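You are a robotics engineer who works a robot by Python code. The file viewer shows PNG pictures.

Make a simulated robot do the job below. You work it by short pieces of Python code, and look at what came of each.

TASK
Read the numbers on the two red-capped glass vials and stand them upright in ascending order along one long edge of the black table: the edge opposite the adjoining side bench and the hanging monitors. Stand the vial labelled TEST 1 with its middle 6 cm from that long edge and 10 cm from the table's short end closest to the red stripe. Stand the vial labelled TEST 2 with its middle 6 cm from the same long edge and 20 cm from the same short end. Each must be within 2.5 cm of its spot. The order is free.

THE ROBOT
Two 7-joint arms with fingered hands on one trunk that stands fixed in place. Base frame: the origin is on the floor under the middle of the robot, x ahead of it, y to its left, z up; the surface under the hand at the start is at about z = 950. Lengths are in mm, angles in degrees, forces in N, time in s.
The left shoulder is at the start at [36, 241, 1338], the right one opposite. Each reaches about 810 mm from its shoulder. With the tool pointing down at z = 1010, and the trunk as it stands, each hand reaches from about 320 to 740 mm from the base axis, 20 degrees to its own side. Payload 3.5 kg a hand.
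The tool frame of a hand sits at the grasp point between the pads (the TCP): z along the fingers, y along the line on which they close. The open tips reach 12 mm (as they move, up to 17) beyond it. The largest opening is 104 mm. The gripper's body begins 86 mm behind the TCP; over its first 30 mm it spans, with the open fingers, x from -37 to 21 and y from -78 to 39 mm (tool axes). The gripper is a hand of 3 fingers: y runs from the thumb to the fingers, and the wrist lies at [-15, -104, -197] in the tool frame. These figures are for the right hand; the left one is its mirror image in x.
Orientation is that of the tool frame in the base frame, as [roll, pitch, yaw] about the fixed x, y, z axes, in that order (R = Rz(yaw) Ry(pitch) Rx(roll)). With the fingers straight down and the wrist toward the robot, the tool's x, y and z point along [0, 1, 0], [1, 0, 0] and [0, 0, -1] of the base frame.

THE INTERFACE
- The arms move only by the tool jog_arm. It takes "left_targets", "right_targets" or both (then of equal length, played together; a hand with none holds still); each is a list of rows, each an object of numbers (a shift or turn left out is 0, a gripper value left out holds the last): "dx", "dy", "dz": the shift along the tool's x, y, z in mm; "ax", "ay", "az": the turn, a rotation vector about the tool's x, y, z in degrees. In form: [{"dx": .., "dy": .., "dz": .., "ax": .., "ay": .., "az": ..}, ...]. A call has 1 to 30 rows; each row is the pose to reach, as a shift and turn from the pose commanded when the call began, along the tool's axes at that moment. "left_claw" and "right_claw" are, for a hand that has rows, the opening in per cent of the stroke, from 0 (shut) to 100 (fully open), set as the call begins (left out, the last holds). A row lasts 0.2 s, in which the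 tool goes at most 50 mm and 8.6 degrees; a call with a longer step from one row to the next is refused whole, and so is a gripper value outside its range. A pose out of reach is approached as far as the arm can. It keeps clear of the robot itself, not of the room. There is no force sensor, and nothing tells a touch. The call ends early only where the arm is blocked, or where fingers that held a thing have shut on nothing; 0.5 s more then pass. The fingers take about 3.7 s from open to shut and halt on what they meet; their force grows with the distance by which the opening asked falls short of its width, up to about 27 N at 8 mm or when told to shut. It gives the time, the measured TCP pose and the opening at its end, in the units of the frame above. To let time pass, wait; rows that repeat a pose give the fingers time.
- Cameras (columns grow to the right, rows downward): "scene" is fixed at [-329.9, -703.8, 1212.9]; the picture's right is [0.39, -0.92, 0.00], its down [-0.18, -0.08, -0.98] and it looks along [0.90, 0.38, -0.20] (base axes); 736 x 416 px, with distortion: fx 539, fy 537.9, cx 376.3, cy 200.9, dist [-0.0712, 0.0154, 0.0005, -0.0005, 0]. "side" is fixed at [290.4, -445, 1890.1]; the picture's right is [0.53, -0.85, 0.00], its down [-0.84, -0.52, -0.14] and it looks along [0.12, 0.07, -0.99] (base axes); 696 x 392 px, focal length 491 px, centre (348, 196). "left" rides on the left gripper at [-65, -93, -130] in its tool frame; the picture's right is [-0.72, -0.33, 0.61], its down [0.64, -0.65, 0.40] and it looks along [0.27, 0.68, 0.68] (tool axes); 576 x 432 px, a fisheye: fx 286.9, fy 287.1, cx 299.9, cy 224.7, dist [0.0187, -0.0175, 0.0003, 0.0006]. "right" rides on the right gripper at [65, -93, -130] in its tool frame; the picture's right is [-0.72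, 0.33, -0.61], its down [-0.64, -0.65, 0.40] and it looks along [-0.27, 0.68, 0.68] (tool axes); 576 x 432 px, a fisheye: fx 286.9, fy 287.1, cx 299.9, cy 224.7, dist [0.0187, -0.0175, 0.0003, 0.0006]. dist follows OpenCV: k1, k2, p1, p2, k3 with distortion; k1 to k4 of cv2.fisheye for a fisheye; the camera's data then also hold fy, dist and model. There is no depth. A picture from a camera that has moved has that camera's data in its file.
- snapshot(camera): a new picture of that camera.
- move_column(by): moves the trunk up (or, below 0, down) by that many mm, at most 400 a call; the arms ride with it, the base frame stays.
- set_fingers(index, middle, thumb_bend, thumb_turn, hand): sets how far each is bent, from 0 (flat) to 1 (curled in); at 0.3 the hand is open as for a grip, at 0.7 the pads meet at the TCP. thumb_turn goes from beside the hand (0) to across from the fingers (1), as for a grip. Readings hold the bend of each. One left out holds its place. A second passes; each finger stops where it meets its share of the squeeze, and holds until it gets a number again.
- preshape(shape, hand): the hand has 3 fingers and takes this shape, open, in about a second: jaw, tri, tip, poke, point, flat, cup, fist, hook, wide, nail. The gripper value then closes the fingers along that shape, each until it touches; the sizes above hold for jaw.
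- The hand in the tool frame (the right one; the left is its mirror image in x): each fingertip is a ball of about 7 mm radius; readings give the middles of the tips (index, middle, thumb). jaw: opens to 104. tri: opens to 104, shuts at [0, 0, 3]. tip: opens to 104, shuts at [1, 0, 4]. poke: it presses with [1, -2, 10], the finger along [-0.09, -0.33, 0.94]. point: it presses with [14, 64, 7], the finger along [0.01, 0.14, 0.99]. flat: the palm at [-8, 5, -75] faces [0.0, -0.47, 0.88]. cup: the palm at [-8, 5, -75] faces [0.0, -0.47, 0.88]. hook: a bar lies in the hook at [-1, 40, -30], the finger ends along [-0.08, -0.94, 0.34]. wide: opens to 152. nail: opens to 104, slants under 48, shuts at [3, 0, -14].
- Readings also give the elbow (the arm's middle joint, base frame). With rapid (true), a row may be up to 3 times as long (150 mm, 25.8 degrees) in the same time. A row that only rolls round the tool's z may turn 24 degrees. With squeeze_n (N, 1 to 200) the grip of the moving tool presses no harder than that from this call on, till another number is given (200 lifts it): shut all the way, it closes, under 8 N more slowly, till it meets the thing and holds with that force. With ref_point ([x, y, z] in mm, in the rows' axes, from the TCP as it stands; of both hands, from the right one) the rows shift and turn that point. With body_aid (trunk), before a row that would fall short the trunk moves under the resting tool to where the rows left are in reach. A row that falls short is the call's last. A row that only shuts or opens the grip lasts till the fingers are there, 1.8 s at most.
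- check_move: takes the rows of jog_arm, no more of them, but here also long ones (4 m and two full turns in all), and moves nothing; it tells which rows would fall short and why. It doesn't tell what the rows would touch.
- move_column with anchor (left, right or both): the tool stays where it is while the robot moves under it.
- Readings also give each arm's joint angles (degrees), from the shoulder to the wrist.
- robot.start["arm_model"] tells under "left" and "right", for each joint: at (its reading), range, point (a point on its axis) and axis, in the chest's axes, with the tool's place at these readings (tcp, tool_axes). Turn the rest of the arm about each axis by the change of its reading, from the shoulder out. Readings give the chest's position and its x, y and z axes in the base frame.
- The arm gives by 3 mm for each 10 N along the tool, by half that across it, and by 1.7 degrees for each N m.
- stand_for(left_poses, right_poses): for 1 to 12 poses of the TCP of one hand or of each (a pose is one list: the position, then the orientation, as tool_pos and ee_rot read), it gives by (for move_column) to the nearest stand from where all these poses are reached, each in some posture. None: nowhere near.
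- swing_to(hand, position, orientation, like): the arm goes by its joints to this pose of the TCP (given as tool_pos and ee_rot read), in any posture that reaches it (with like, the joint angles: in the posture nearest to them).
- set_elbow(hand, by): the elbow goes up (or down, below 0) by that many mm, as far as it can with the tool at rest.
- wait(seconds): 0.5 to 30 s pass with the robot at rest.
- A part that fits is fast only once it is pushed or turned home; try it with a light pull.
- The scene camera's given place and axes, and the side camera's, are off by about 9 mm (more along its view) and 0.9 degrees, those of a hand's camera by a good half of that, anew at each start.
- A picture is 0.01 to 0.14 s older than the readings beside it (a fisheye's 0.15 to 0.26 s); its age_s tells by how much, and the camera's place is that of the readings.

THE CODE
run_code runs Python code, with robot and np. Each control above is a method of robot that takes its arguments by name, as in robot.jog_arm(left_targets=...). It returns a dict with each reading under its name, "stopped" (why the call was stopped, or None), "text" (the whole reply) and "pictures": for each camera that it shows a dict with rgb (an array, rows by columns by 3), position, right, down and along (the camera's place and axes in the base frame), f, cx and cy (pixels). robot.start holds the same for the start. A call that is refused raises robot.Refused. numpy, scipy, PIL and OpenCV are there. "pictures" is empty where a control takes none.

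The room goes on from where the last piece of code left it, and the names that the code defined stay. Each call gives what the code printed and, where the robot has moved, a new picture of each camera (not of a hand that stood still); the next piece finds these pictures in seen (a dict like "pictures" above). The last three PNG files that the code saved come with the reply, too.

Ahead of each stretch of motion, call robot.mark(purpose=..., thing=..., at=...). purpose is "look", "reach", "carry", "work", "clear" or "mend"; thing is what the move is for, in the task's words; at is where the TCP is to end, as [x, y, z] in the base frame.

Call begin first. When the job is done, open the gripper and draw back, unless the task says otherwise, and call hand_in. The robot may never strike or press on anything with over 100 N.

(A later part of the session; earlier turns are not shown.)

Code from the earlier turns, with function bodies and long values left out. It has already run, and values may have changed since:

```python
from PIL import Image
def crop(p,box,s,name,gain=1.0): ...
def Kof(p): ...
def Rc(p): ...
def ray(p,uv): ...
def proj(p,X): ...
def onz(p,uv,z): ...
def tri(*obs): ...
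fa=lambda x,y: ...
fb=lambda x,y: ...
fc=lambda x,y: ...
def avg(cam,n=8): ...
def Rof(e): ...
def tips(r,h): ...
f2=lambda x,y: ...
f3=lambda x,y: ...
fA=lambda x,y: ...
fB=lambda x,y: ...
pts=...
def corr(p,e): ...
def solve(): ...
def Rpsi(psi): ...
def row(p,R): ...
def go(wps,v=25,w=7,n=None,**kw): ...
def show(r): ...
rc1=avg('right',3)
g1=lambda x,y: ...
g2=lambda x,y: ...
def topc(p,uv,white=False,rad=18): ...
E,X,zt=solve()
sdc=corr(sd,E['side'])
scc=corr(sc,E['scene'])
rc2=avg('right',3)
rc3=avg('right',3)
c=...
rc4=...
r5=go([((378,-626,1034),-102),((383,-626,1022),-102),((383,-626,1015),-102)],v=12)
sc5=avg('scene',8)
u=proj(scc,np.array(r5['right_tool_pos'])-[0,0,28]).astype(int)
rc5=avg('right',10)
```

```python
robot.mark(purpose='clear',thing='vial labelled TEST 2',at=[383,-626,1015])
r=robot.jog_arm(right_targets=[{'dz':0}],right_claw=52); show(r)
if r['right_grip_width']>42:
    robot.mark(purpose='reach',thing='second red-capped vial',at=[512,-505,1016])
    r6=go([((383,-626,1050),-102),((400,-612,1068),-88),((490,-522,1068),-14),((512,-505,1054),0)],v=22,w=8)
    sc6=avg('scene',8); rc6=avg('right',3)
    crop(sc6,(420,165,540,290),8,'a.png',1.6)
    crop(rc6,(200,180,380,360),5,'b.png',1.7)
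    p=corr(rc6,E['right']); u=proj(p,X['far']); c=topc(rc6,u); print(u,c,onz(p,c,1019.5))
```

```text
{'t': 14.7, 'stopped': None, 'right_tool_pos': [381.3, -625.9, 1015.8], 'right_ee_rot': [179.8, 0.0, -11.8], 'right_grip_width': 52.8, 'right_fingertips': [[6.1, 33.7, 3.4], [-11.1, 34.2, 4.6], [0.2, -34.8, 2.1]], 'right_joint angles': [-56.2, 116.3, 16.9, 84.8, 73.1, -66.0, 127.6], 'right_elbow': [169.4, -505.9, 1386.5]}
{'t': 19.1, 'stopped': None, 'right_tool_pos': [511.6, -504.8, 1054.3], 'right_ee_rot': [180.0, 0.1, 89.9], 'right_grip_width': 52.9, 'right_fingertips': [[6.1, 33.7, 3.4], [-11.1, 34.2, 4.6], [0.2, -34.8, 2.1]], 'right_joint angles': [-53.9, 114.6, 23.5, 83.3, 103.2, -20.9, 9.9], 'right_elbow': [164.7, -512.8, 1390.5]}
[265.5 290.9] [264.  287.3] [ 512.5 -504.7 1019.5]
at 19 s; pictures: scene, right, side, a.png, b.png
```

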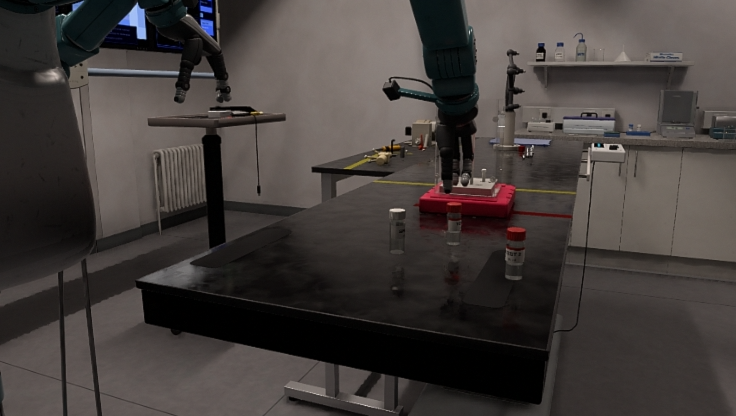

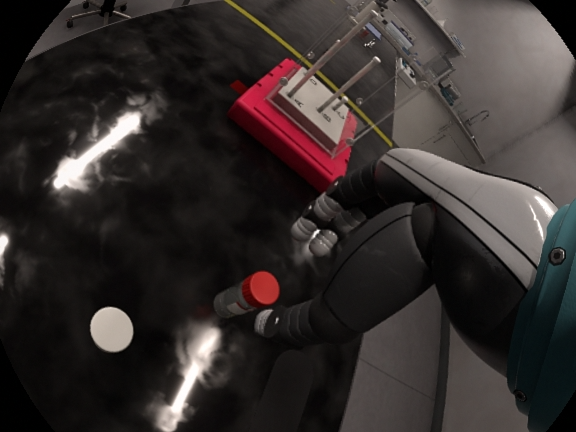

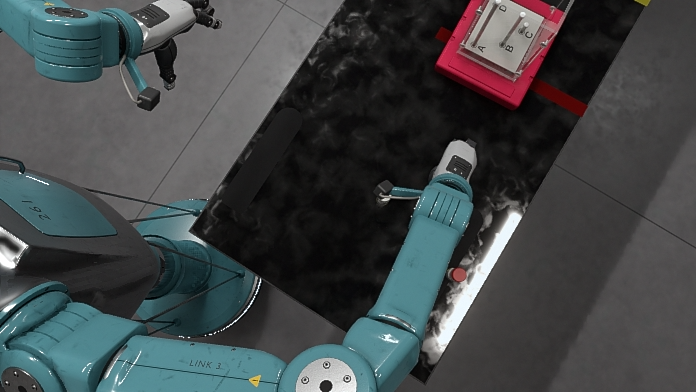

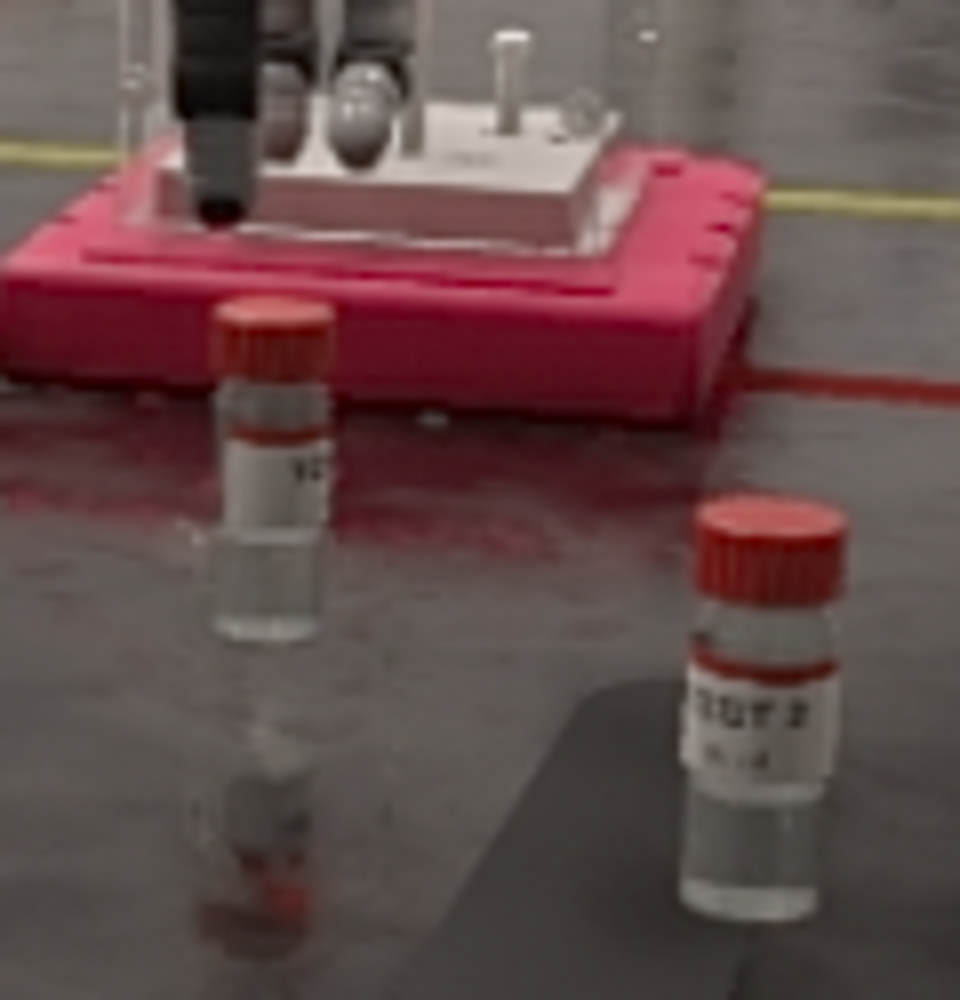

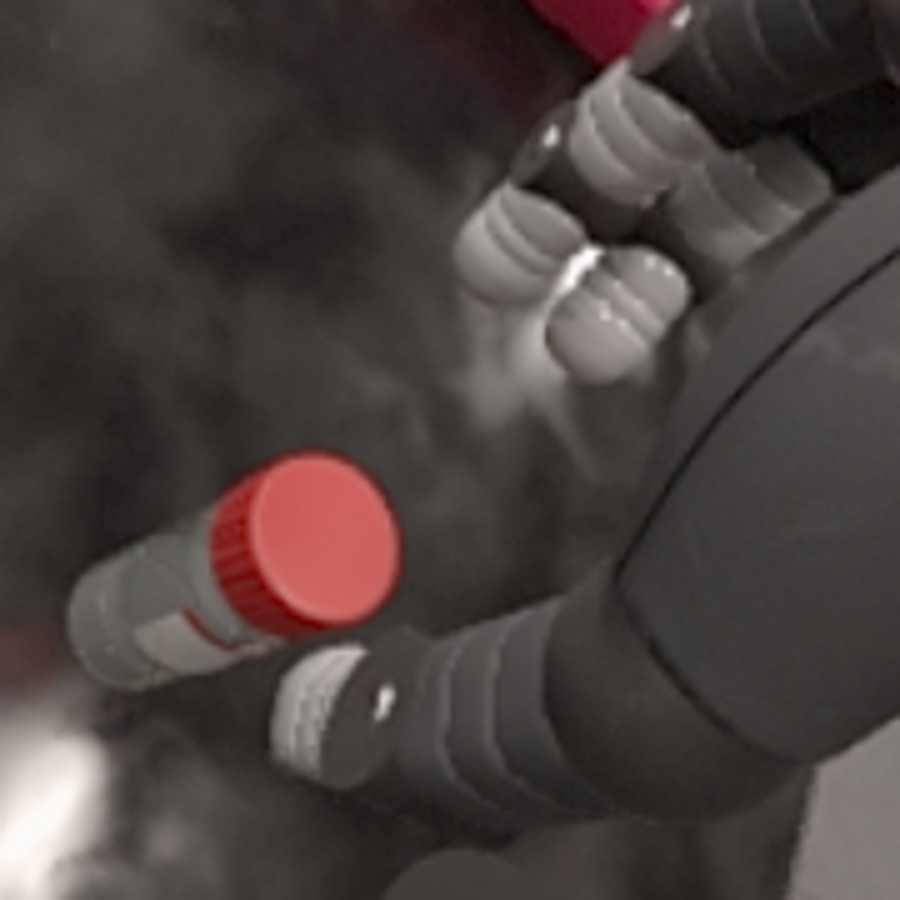

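```python
robot.mark(purpose='reach',thing='second red-capped vial',at=[512.8,-502.4,1015.5])
go([((512.8,-502.4,1015.5),0)],v=15)
r7=robot.jog_arm(right_targets=[{'dz':0}],right_claw=0,squeeze_n=10); show(r7)
sc7=avg('scene',3); rc7=avg('right',3)
crop(sc7,(420,165,540,290),8,'a.png',1.6)
crop(rc7,(200,180,380,360),5,'b.png',1.7)
print(robot.check_move(right_targets=[row(p,Rpsi(a)) for p,a in [((511,-504,1042),-2),((420,-522,1058),-35),((335,-548,1056),-68),((284,-622,1036),-100),((284,-626,1015),-100)]])['text'])
```

```text
{'t': 20.2, 'stopped': None, 'right_tool_pos': [512.4, -501.5, 1014.3], 'right_ee_rot': [179.9, 0.1, 89.9], 'right_grip_width': 52.9, 'right_fingertips': [[6.1, 33.7, 3.4], [-11.1, 34.2, 4.6], [0.2, -34.8, 2.1]], 'right_joint angles': [-62.5, 117.4, 24.7, 80.7, 103.7, -14.3, 11.4], 'right_elbow': [183.0, -505.4, 1378.1]}
{'t': 22.4, 'stopped': None, 'right_tool_pos': [512.4, -501.7, 1014.3], 'right_ee_rot': [179.9, 0.1, 89.9], 'right_grip_width': 12.6, 'right_fingertips': [[6.2, 9.0, 4.3], [-11.5, 16.0, 5.5], [0.5, -14.8, 2.9]], 'right_joint angles': [-62.4, 117.4, 24.7, 80.7, 103.6, -14.3, 11.5], 'right_elbow': [183.0, -505.4, 1378.1]}
every row is in reach
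right fingertips at the last pose, as now bent (base frame): [[288.0, -636.0, 1011.0], [270.0, -639.0, 1010.0], [286.0, -610.0, 1012.0]]
at 22 s; pictures: scene, right, side, a.png, b.png
```

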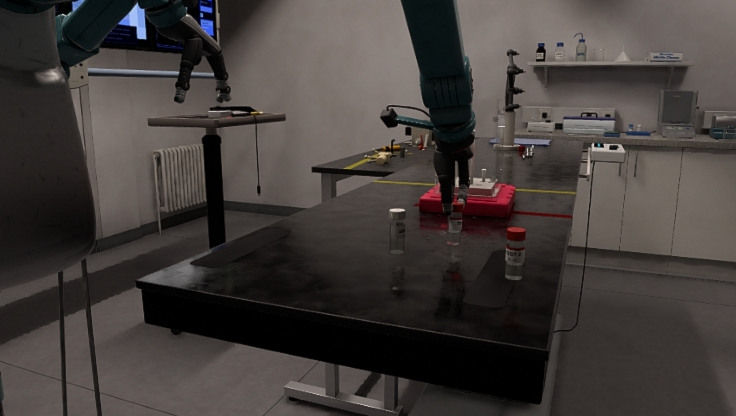

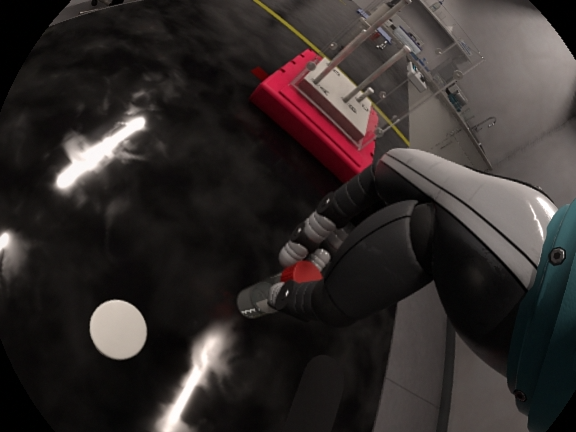

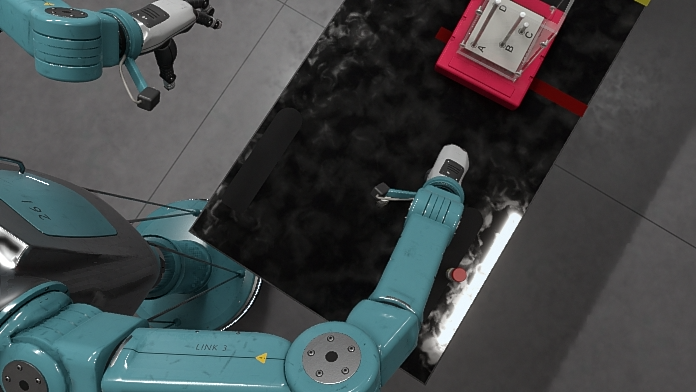

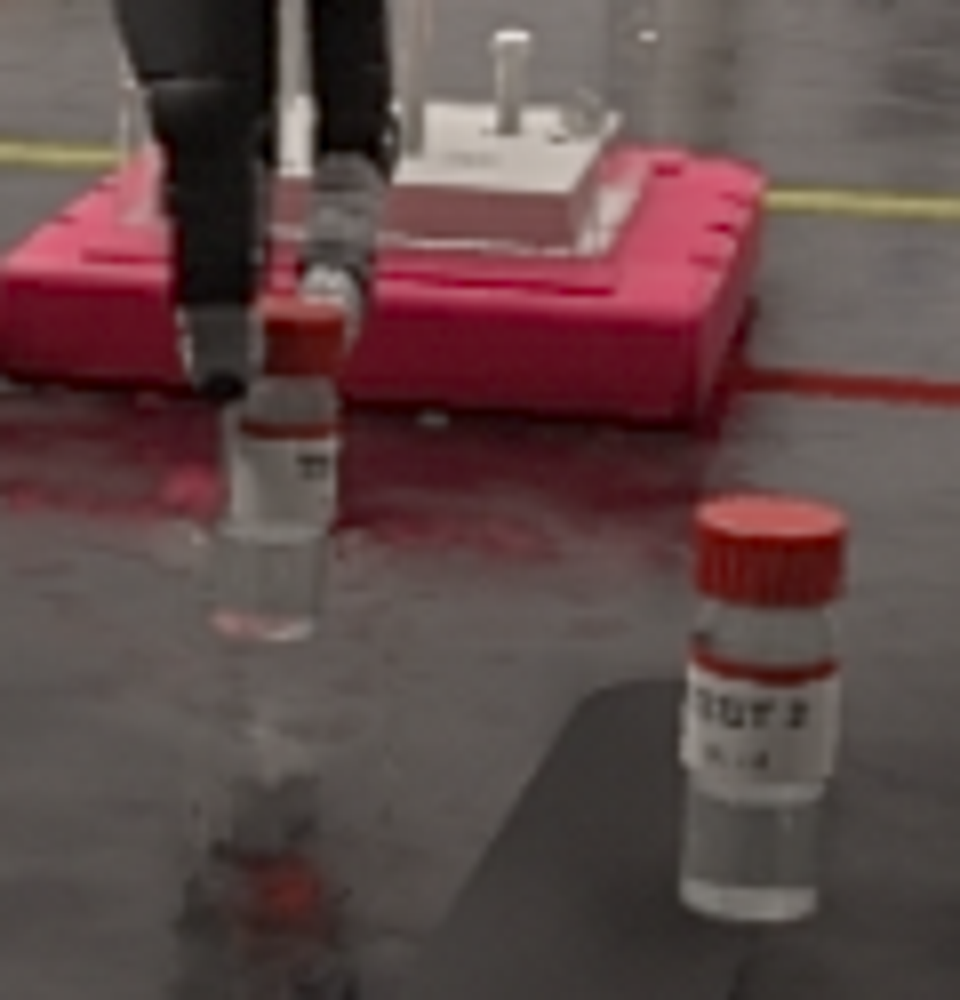

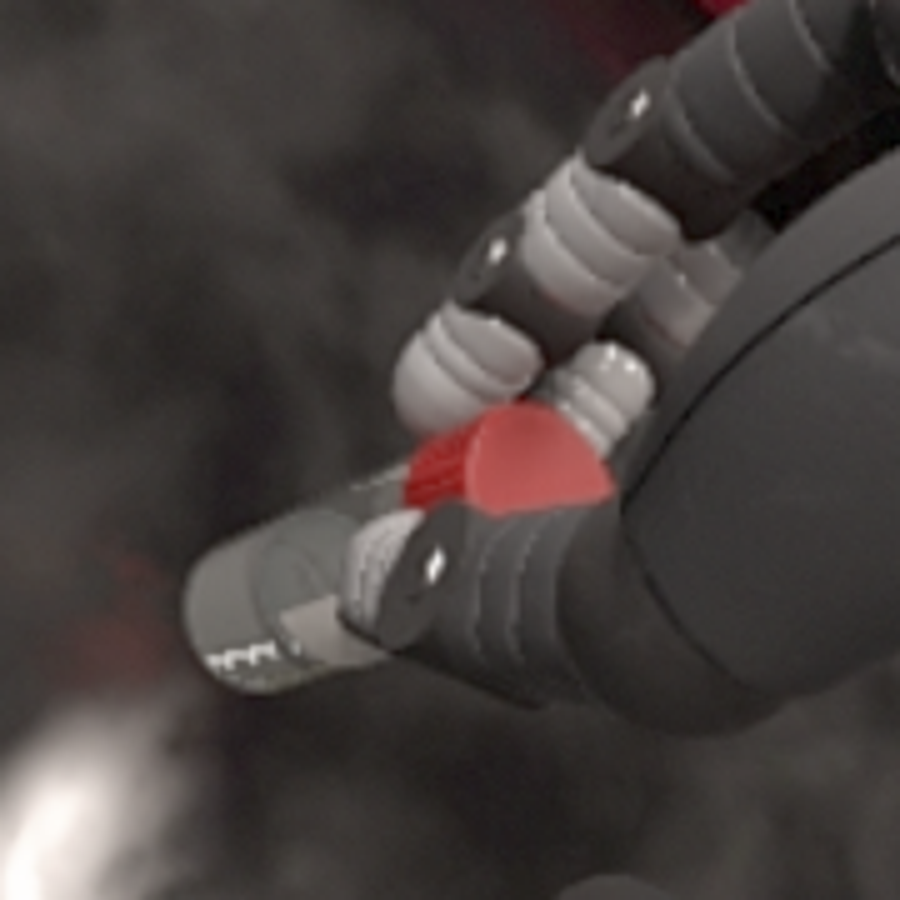

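```python
r=robot.wait(seconds=1.0); show(r)
rc8=avg('right',3)
def redc(p):
    im=p['rgb'][245:295,265:335].astype(float); m=(im[...,0]>1.8*im[...,1])&(im[...,0]>50); yy,xx=np.nonzero(m); return round(xx.mean()+265,2),round(yy.mean()+245,2),m.sum()
print(redc(rc7),redc(rc8),'first',redc(rc2),redc(rc3),redc(rc4))
crop(rc8,(200,180,380,360),5,'b.png',1.7)
```

```text
{'t': 23.4, 'stopped': None, 'right_tool_pos': [512.4, -501.6, 1014.4], 'right_ee_rot': [179.9, 0.1, 89.9], 'right_grip_width': 12.0, 'right_fingertips': [[6.0, 8.0, 4.5], [-11.5, 16.0, 5.5], [0.0, -16.5, 3.4]], 'right_joint angles': [-62.4, 117.4, 24.7, 80.7, 103.6, -14.3, 11.5], 'right_elbow': [183.0, -505.4, 1378.1]}
(np.float64(301.04), np.float64(272.31), np.int64(720)) (np.float64(302.07), np.float64(272.02), np.int64(650)) first (np.float64(295.97), np.float64(272.14), np.int64(1044)) (np.float64(296.23), np.float64(272.22), np.int64(982)) (np.float64(296.32), np.float64(272.3), np.int64(968))
at 23 s; pictures: scene, side, b.png
```

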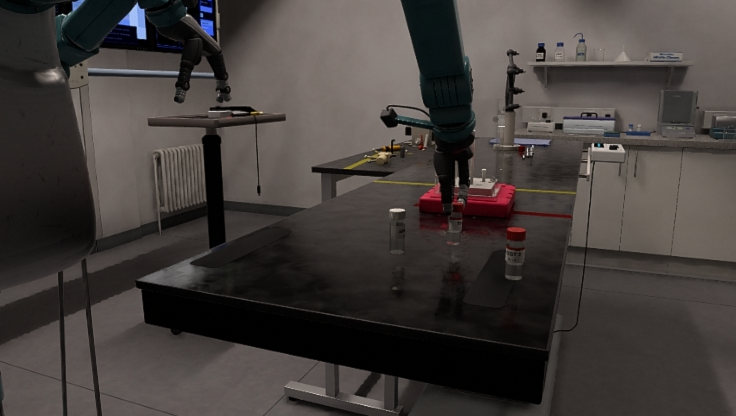

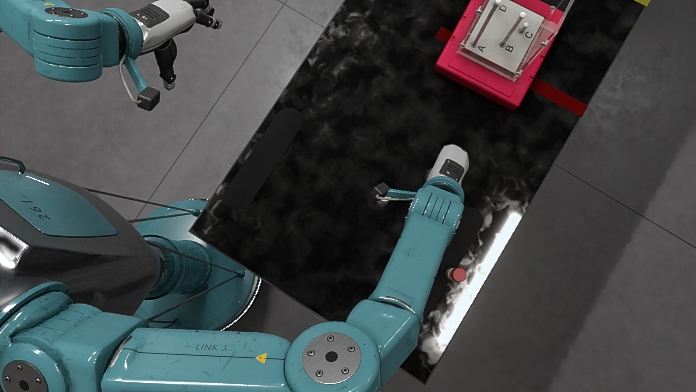

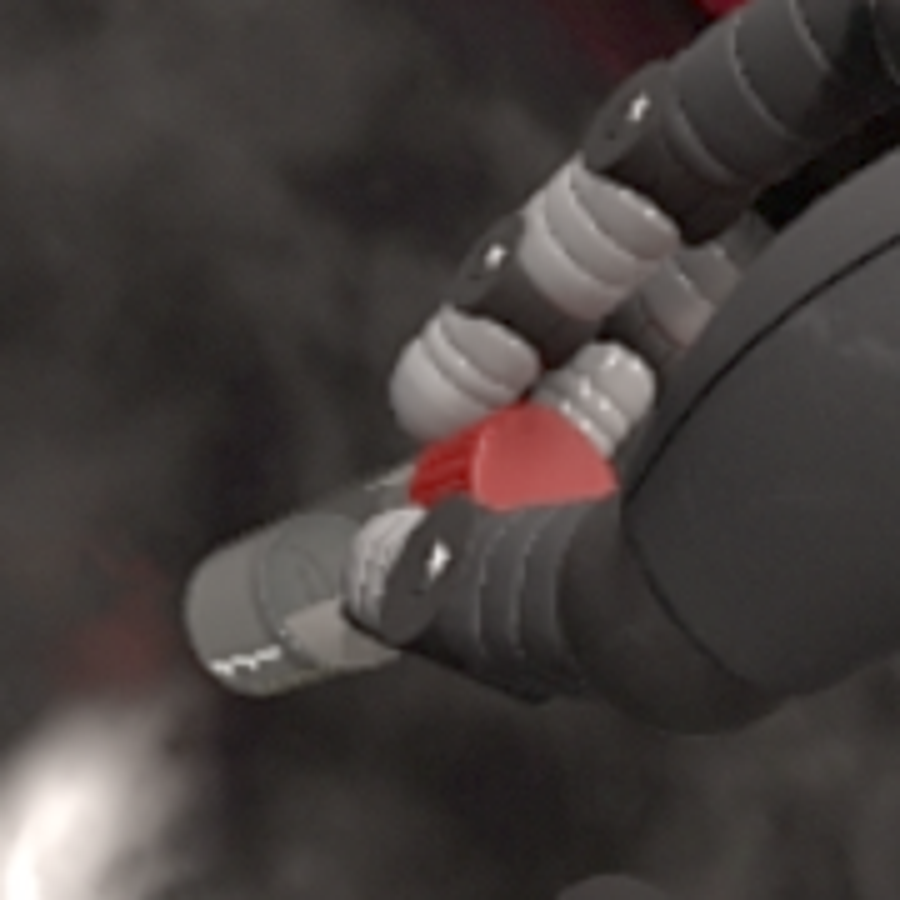

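```python
robot.mark(purpose='mend',thing='second red-capped vial',at=[512.8,-506,1016.5])
r=robot.jog_arm(right_targets=[{'dz':0}],right_claw=42); show(r)
rc9=avg('right',3); sc9=avg('scene',3)
crop(sc9,(420,165,500,260),9,'a.png',1.6)
crop(rc9,(200,180,380,360),5,'b.png',1.7)
p=corr(rc9,E['right']); u=proj(p,(512.5,-504.7,1019.5)); c=topc(rc9,u,rad=24); print(u,c,onz(p,c,1019.5))
p=corr(rc1,E['right']); print('first vial',onz(p,pts['near'][-1][2],1019.5))
```

```text
{'t': 24.9, 'stopped': None, 'right_tool_pos': [512.4, -501.6, 1014.4], 'right_ee_rot': [179.9, 0.1, 89.9], 'right_grip_width': 43.4, 'right_fingertips': [[6.7, 29.6, 3.2], [-10.7, 29.1, 3.5], [0.2, -30.3, 3.5]], 'right_joint angles': [-62.4, 117.4, 24.7, 80.7, 103.6, -14.3, 11.5], 'right_elbow': [183.0, -505.4, 1378.1]}
[304.1 276.2] [304.  280.4] [ 510.  -505.7 1019.5]
first vial [ 350.6 -537.2 1019.5]
at 25 s; pictures: scene, right, side, a.png, b.png
```

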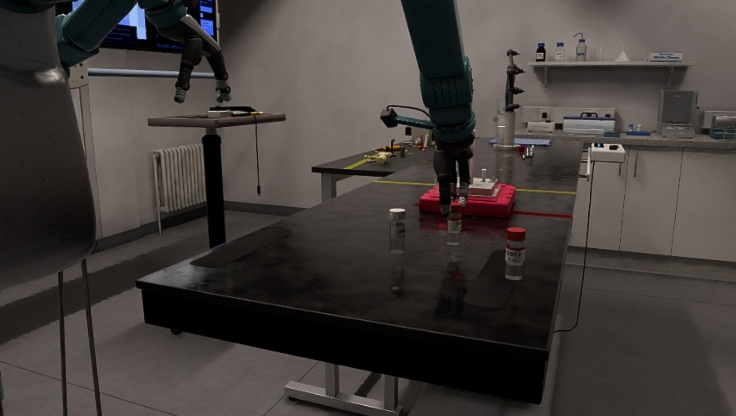

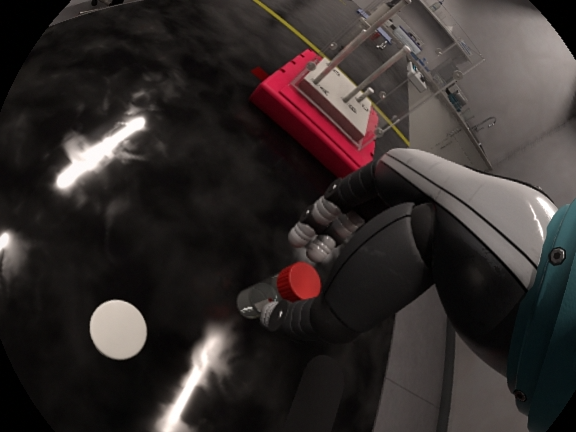

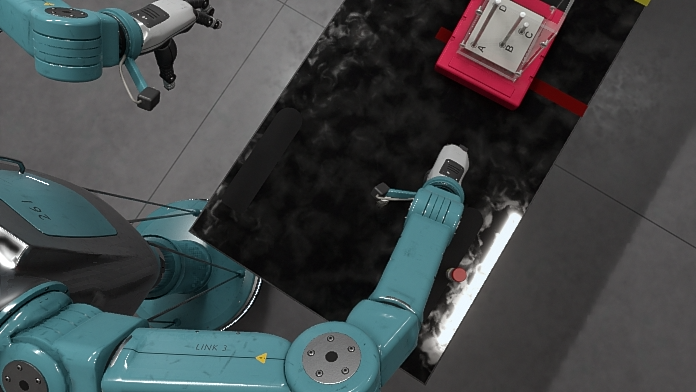

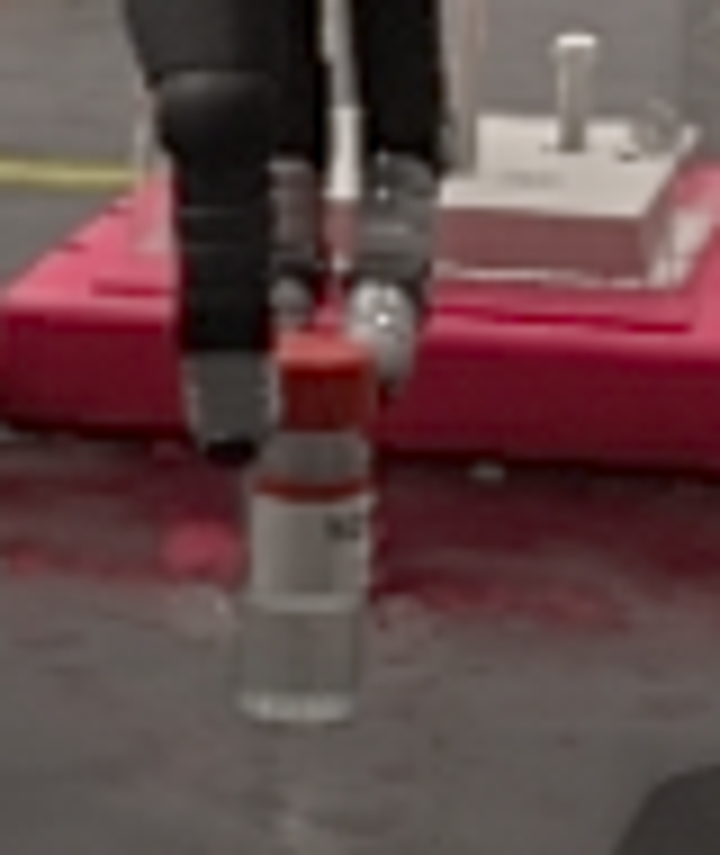

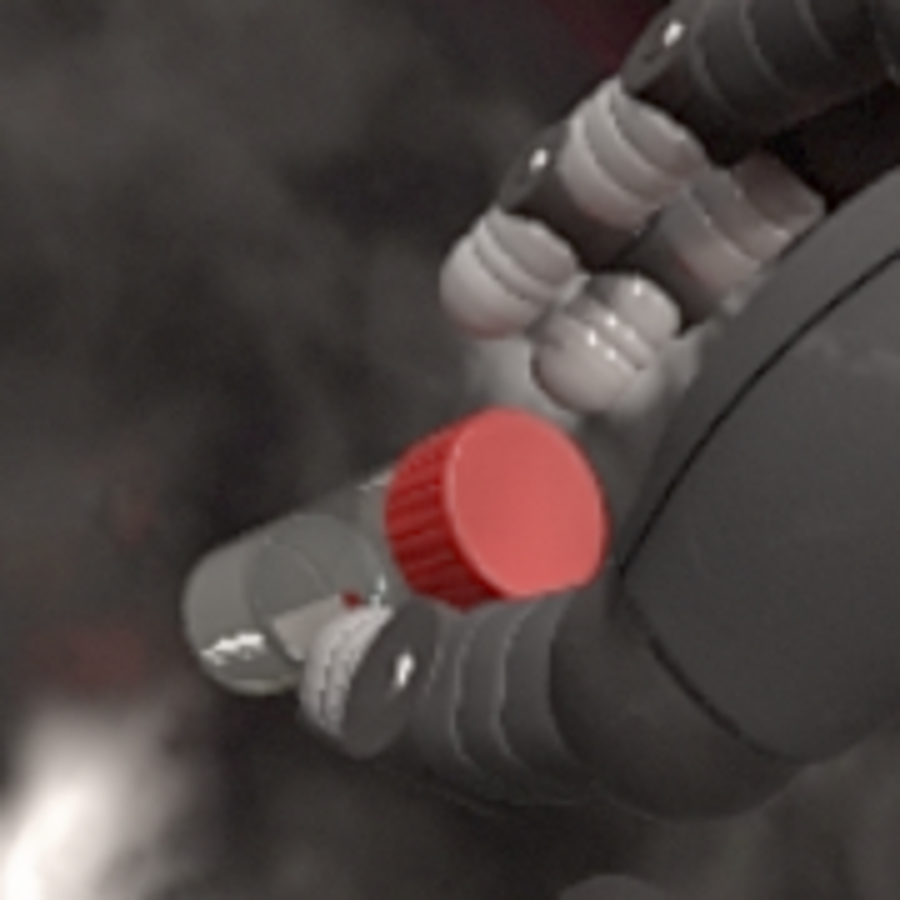

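```python
robot.mark(purpose='mend',thing='second red-capped vial',at=[511.2,-506.8,1016])
go([((511.2,-506.8,1016),0)],v=15)
r10=robot.jog_arm(right_targets=[{'dz':0}],right_claw=0,squeeze_n=9); show(r10)
sc10=avg('scene',3); rc10=avg('right',3)
crop(sc10,(420,165,500,260),9,'a.png',1.6)
crop(rc10,(200,180,380,360),5,'b.png',1.7)
print(redc(rc10))
```

```text
{'t': 25.6, 'stopped': None, 'right_tool_pos': [510.5, -506.5, 1013.9], 'right_ee_rot': [179.9, 0.1, 89.9], 'right_grip_width': 43.4, 'right_fingertips': [[6.7, 29.6, 3.2], [-10.7, 29.1, 3.5], [0.2, -30.3, 3.5]], 'right_joint angles': [-63.0, 116.3, 26.0, 80.2, 104.8, -15.1, 9.0], 'right_elbow': [179.7, -506.8, 1374.8]}
{'t': 27.4, 'stopped': None, 'right_tool_pos': [510.5, -506.3, 1014.0], 'right_ee_rot': [179.9, 0.1, 89.9], 'right_grip_width': 16.2, 'right_fingertips': [[6.1, 14.5, 4.1], [-11.4, 14.3, 4.1], [-0.4, -18.2, 2.9]], 'right_joint angles': [-62.9, 116.3, 26.0, 80.2, 104.7, -15.1, 9.1], 'right_elbow': [179.7, -506.8, 1374.8]}
(np.float64(295.13), np.float64(271.42), np.int64(1080))
at 28 s; pictures: scene, right, side, a.png, b.png
```

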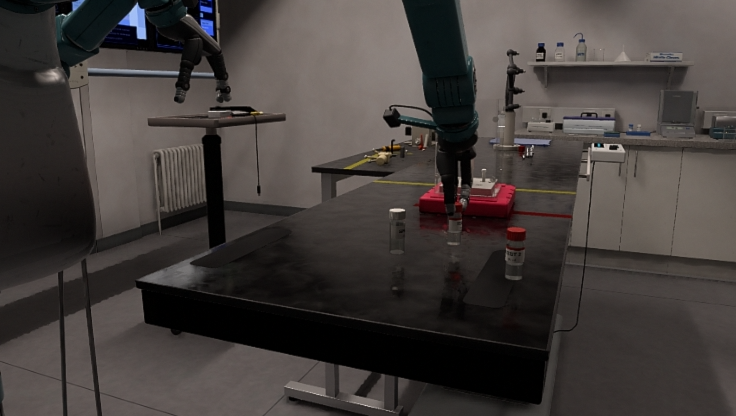

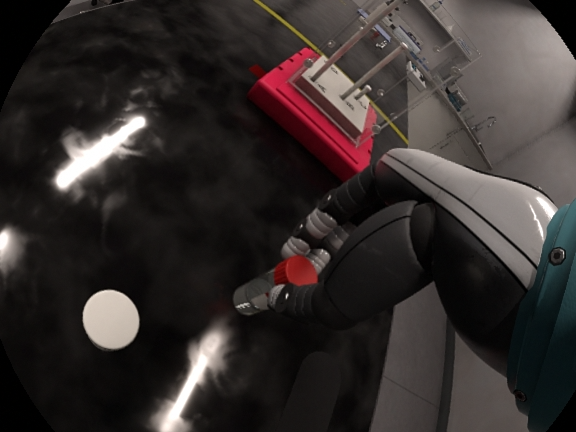

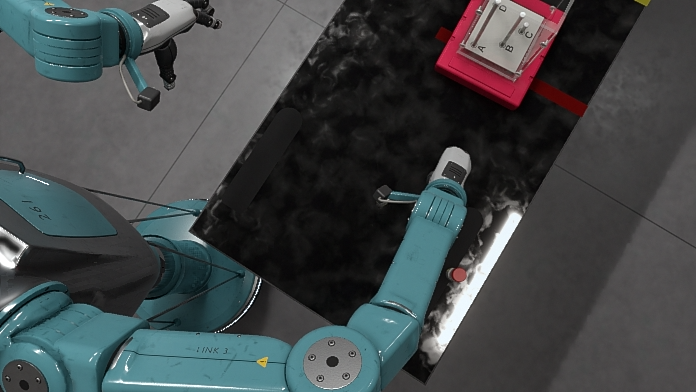

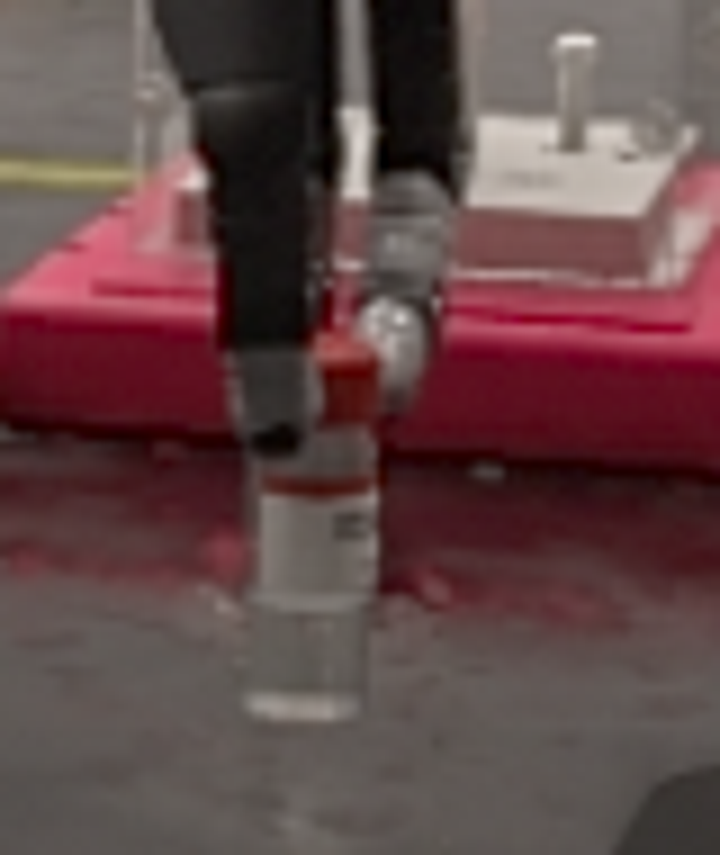

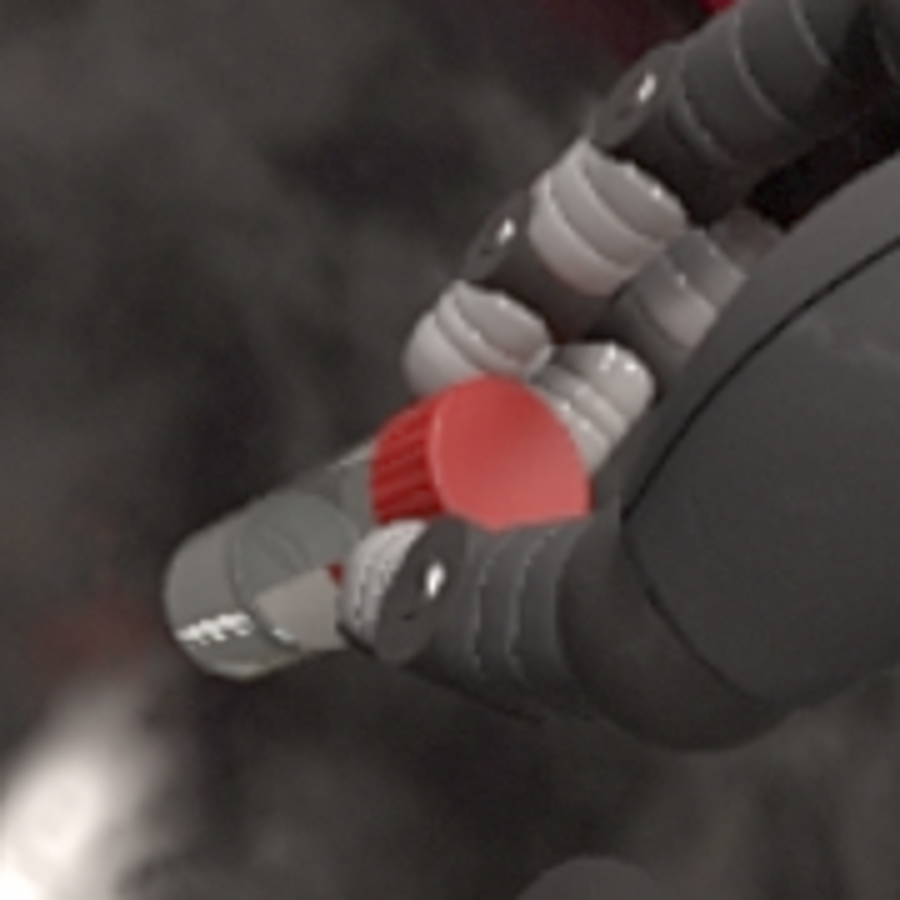

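```python
robot.mark(purpose='carry',thing='second red-capped vial',at=[283,-625.5,1032])
r11=go([((509,-507,1040),-2),((420,-522,1052),-35),((333,-548,1050),-68),((283,-625.5,1032),-100)],v=24,w=7)
sc11=avg('scene',12); rc11=avg('right',3)
u=proj(scc,np.array(r11['right_tool_pos'])-[0,0,28]).astype(int)
crop(sc11,(u[0]-40,u[1]-45,u[0]+40,u[1]+45),11,'a.png',1.6)
crop(rc11,(200,180,380,360),5,'b.png',1.7)
crop(sc11,(u[0]-14,u[1]-12,u[0]+14,u[1]+12),16,'c.png',1.6); print(u,redc(rc11))
```

```text
{'t': 32.1, 'stopped': None, 'right_tool_pos': [282.5, -624.9, 1032.7], 'right_ee_rot': [179.9, 0.0, -10.1], 'right_grip_width': 16.9, 'right_fingertips': [[6.1, 14.5, 4.1], [-11.4, 14.3, 4.1], [-0.3, -16.7, 3.0]], 'right_joint angles': [-0.3, 104.9, -32.7, 107.5, 59.3, -71.7, 129.4], 'right_elbow': [65.0, -537.9, 1397.0]}
[505 261] (np.float64(295.38), np.float64(271.28), np.int64(1033))
at 32 s; pictures: scene, right, side, a.png, b.png, c.png
```

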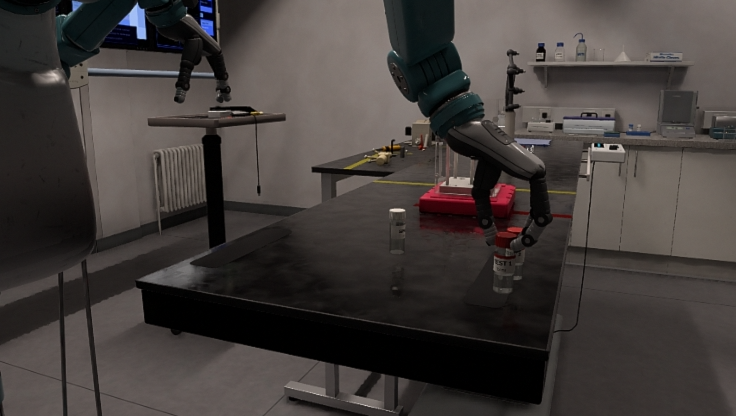

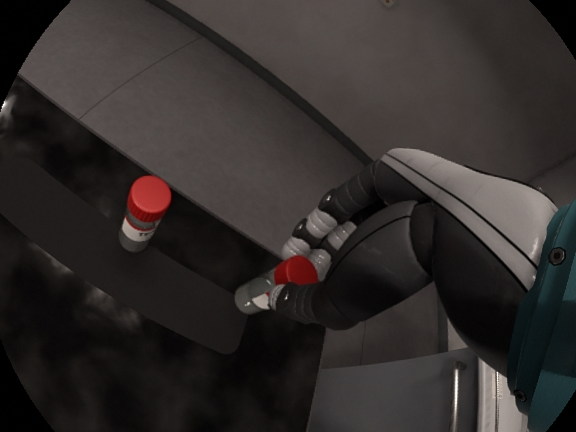

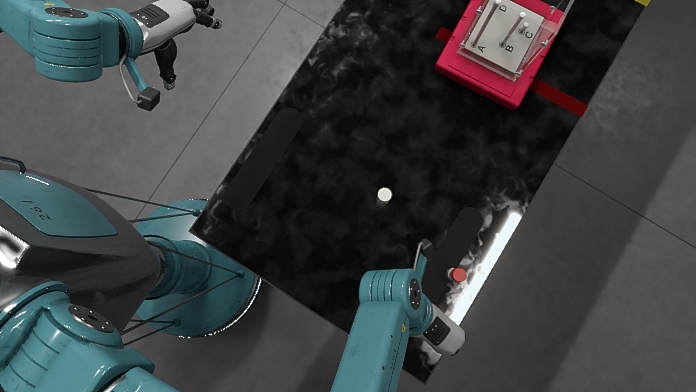

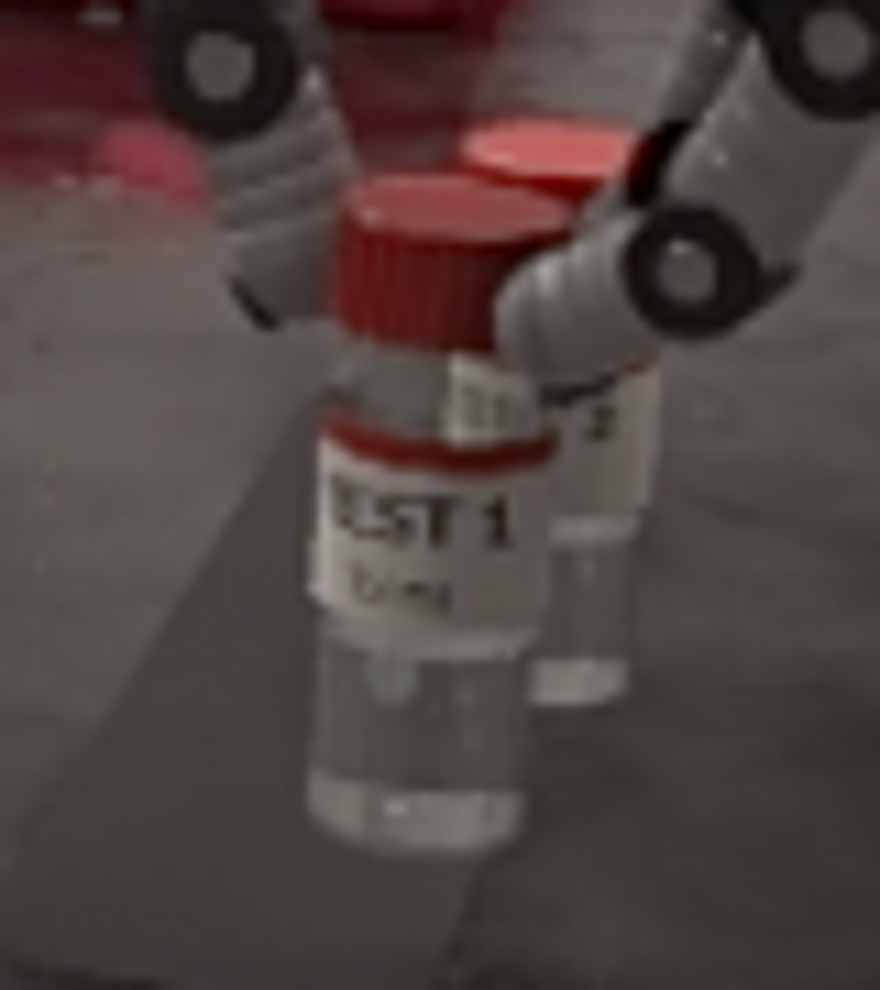

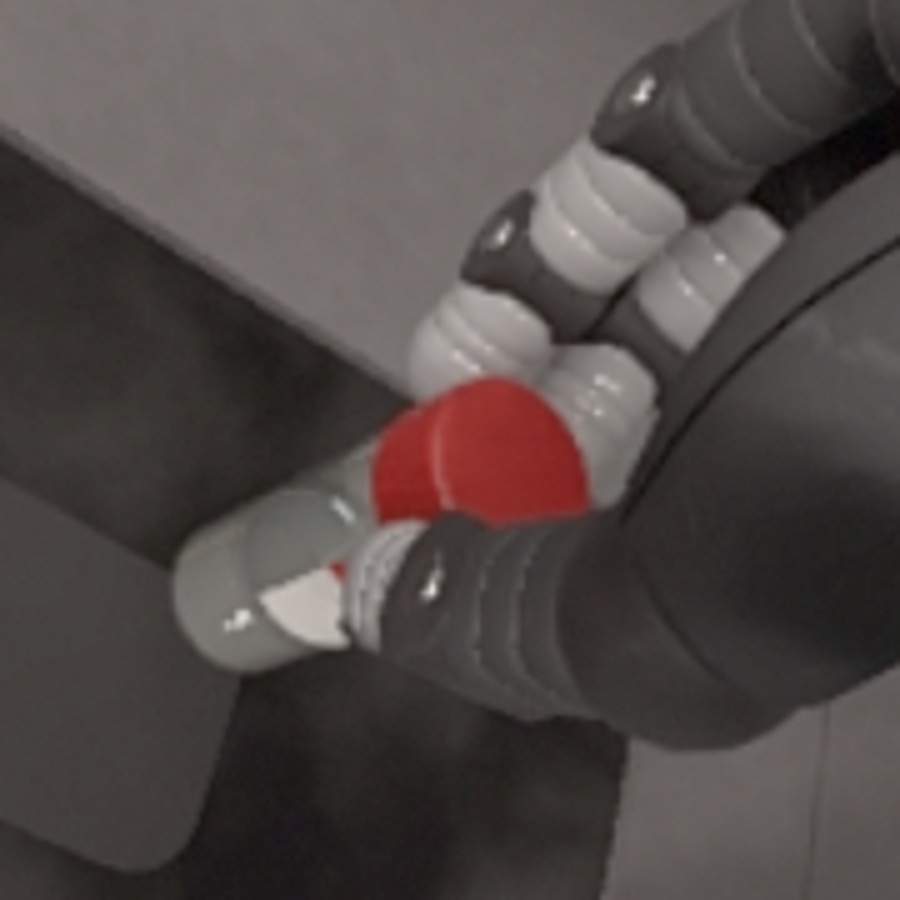

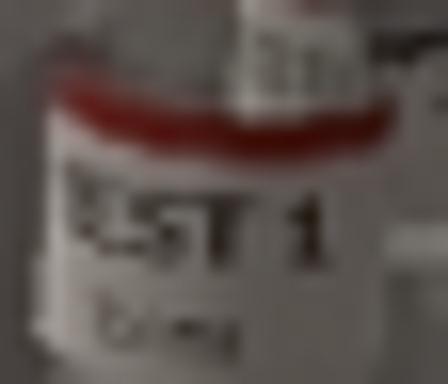

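```python
robot.mark(purpose='carry',thing='vial labelled TEST 1',at=[283,-625.5,1014.3])
r12=go([((283,-625.5,1014.3),-100)],v=7)
sc12=avg('scene',4); rc12=avg('right',3)
u=proj(scc,np.array(r12['right_tool_pos'])-[0,0,28]).astype(int)
crop(sc12,(u[0]-40,u[1]-45,u[0]+40,u[1]+45),9,'a.png',1.6)
print(redc(rc12))
```

```text
{'t': 33.2, 'stopped': None, 'right_tool_pos': [281.9, -624.6, 1014.9], 'right_ee_rot': [179.8, 0.0, -10.0], 'right_grip_width': 16.9, 'right_fingertips': [[6.1, 14.5, 4.1], [-11.4, 14.3, 4.1], [-0.3, -16.7, 3.0]], 'right_joint angles': [-1.6, 101.6, -31.9, 106.1, 56.4, -72.3, 129.8], 'right_elbow': [62.7, -538.0, 1379.2]}
(np.float64(295.33), np.float64(271.34), np.int64(1034))
at 33 s; pictures: scene, right, side, a.png
```

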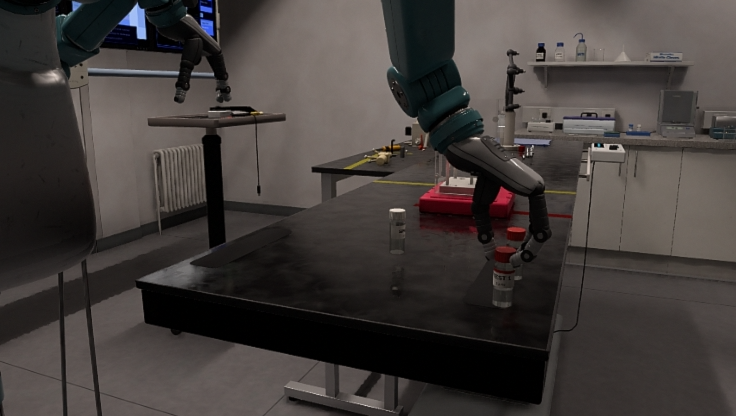

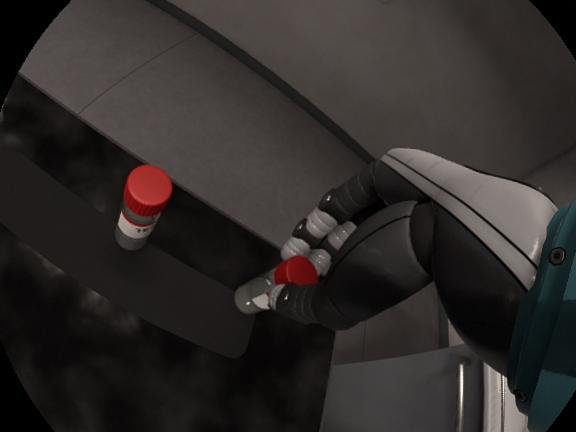

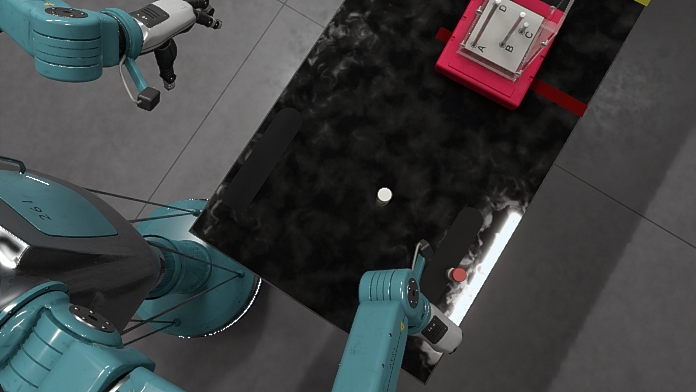

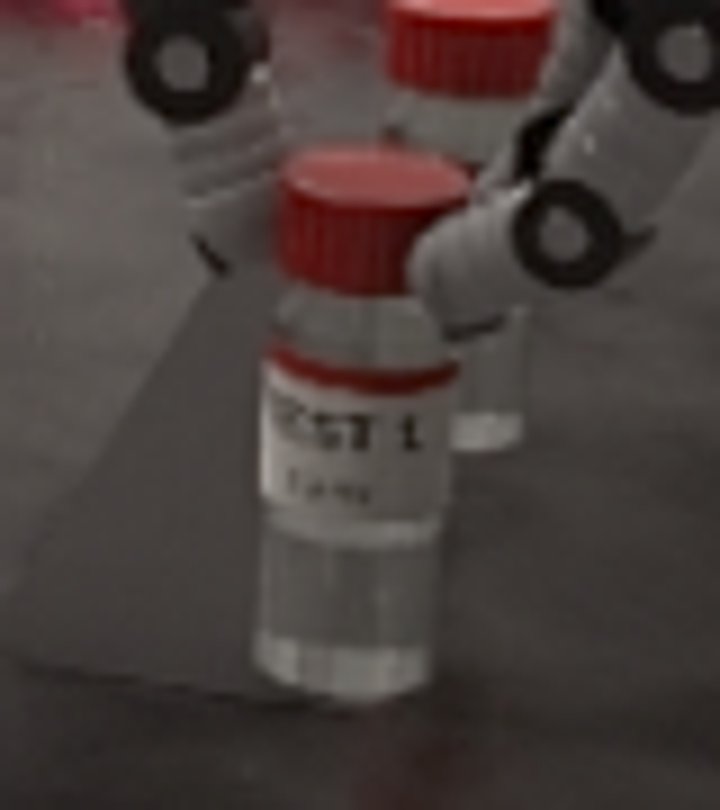

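```python
robot.mark(purpose='clear',thing='vial labelled TEST 1',at=[285,-500,1150])
r=robot.jog_arm(right_targets=[{'dz':0}],right_claw=52); show(r)
if r['right_grip_width']>42:
    r13=go([((283,-625.5,1058),-100),((283,-590,1110),-88),((285,-500,1150),-60)],v=26,w=7)
    scF=avg('scene',8); sdF=avg('side',4)
    crop(scF,(380,190,590,370),5,'a.png',1.6)
    crop(sdF,(340,150,560,392),4,'b.png',1.6)
    cR=X['cR']; el=X['redR']-cR; el/=np.linalg.norm(el); es=X['cL']-cR; es/=np.linalg.norm(es)
    for n,g in (('TEST 1',(280,-624,1019.5)),('TEST 2',(379,-625,1019.5)),('white',X['white'])):
        a=topc(sdF,proj(sdc,g),n=='white'); Y=onz(sdc,a,1019.5)
        print(n,Y,'from long edge',abs(np.cross(Y-cR,el)[2]).round(1),'from short end',abs(np.cross(Y-cR,es)[2]).round(1),proj(scc,Y))
```

```text
{'t': 34.8, 'stopped': None, 'right_tool_pos': [281.8, -624.4, 1014.8], 'right_ee_rot': [179.8, 0.0, -10.0], 'right_grip_width': 51.7, 'right_fingertips': [[6.0, 33.9, 4.3], [-10.5, 34.1, 4.2], [0.5, -33.9, 2.7]], 'right_joint angles': [-1.6, 101.6, -32.0, 106.2, 56.4, -72.2, 129.8], 'right_elbow': [62.7, -538.0, 1379.2]}
{'t': 37.5, 'stopped': None, 'right_tool_pos': [283.8, -499.0, 1149.2], 'right_ee_rot': [179.8, 0.3, 29.9], 'right_grip_width': 51.8, 'right_fingertips': [[6.0, 33.9, 4.3], [-10.5, 34.1, 4.2], [0.5, -33.9, 2.7]], 'right_joint angles': [17.3, 130.8, -38.7, 140.0, 59.5, -56.2, 113.8], 'right_elbow': [8.3, -479.0, 1522.0]}
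TEST 1 [ 280.5 -623.3 1019.5] from long edge 61.4 from short end 100.1 [504.2 249.3]
TEST 2 [ 379.6 -623.4 1019.5] from long edge 61.3 from short end 199.1 [515.7 229.2]
white [ 430.4 -436.7 1019.5] from long edge 247.9 from short end 250.4 [396.5 209.8]
at 37 s; pictures: scene, right, side, a.png, b.png
```

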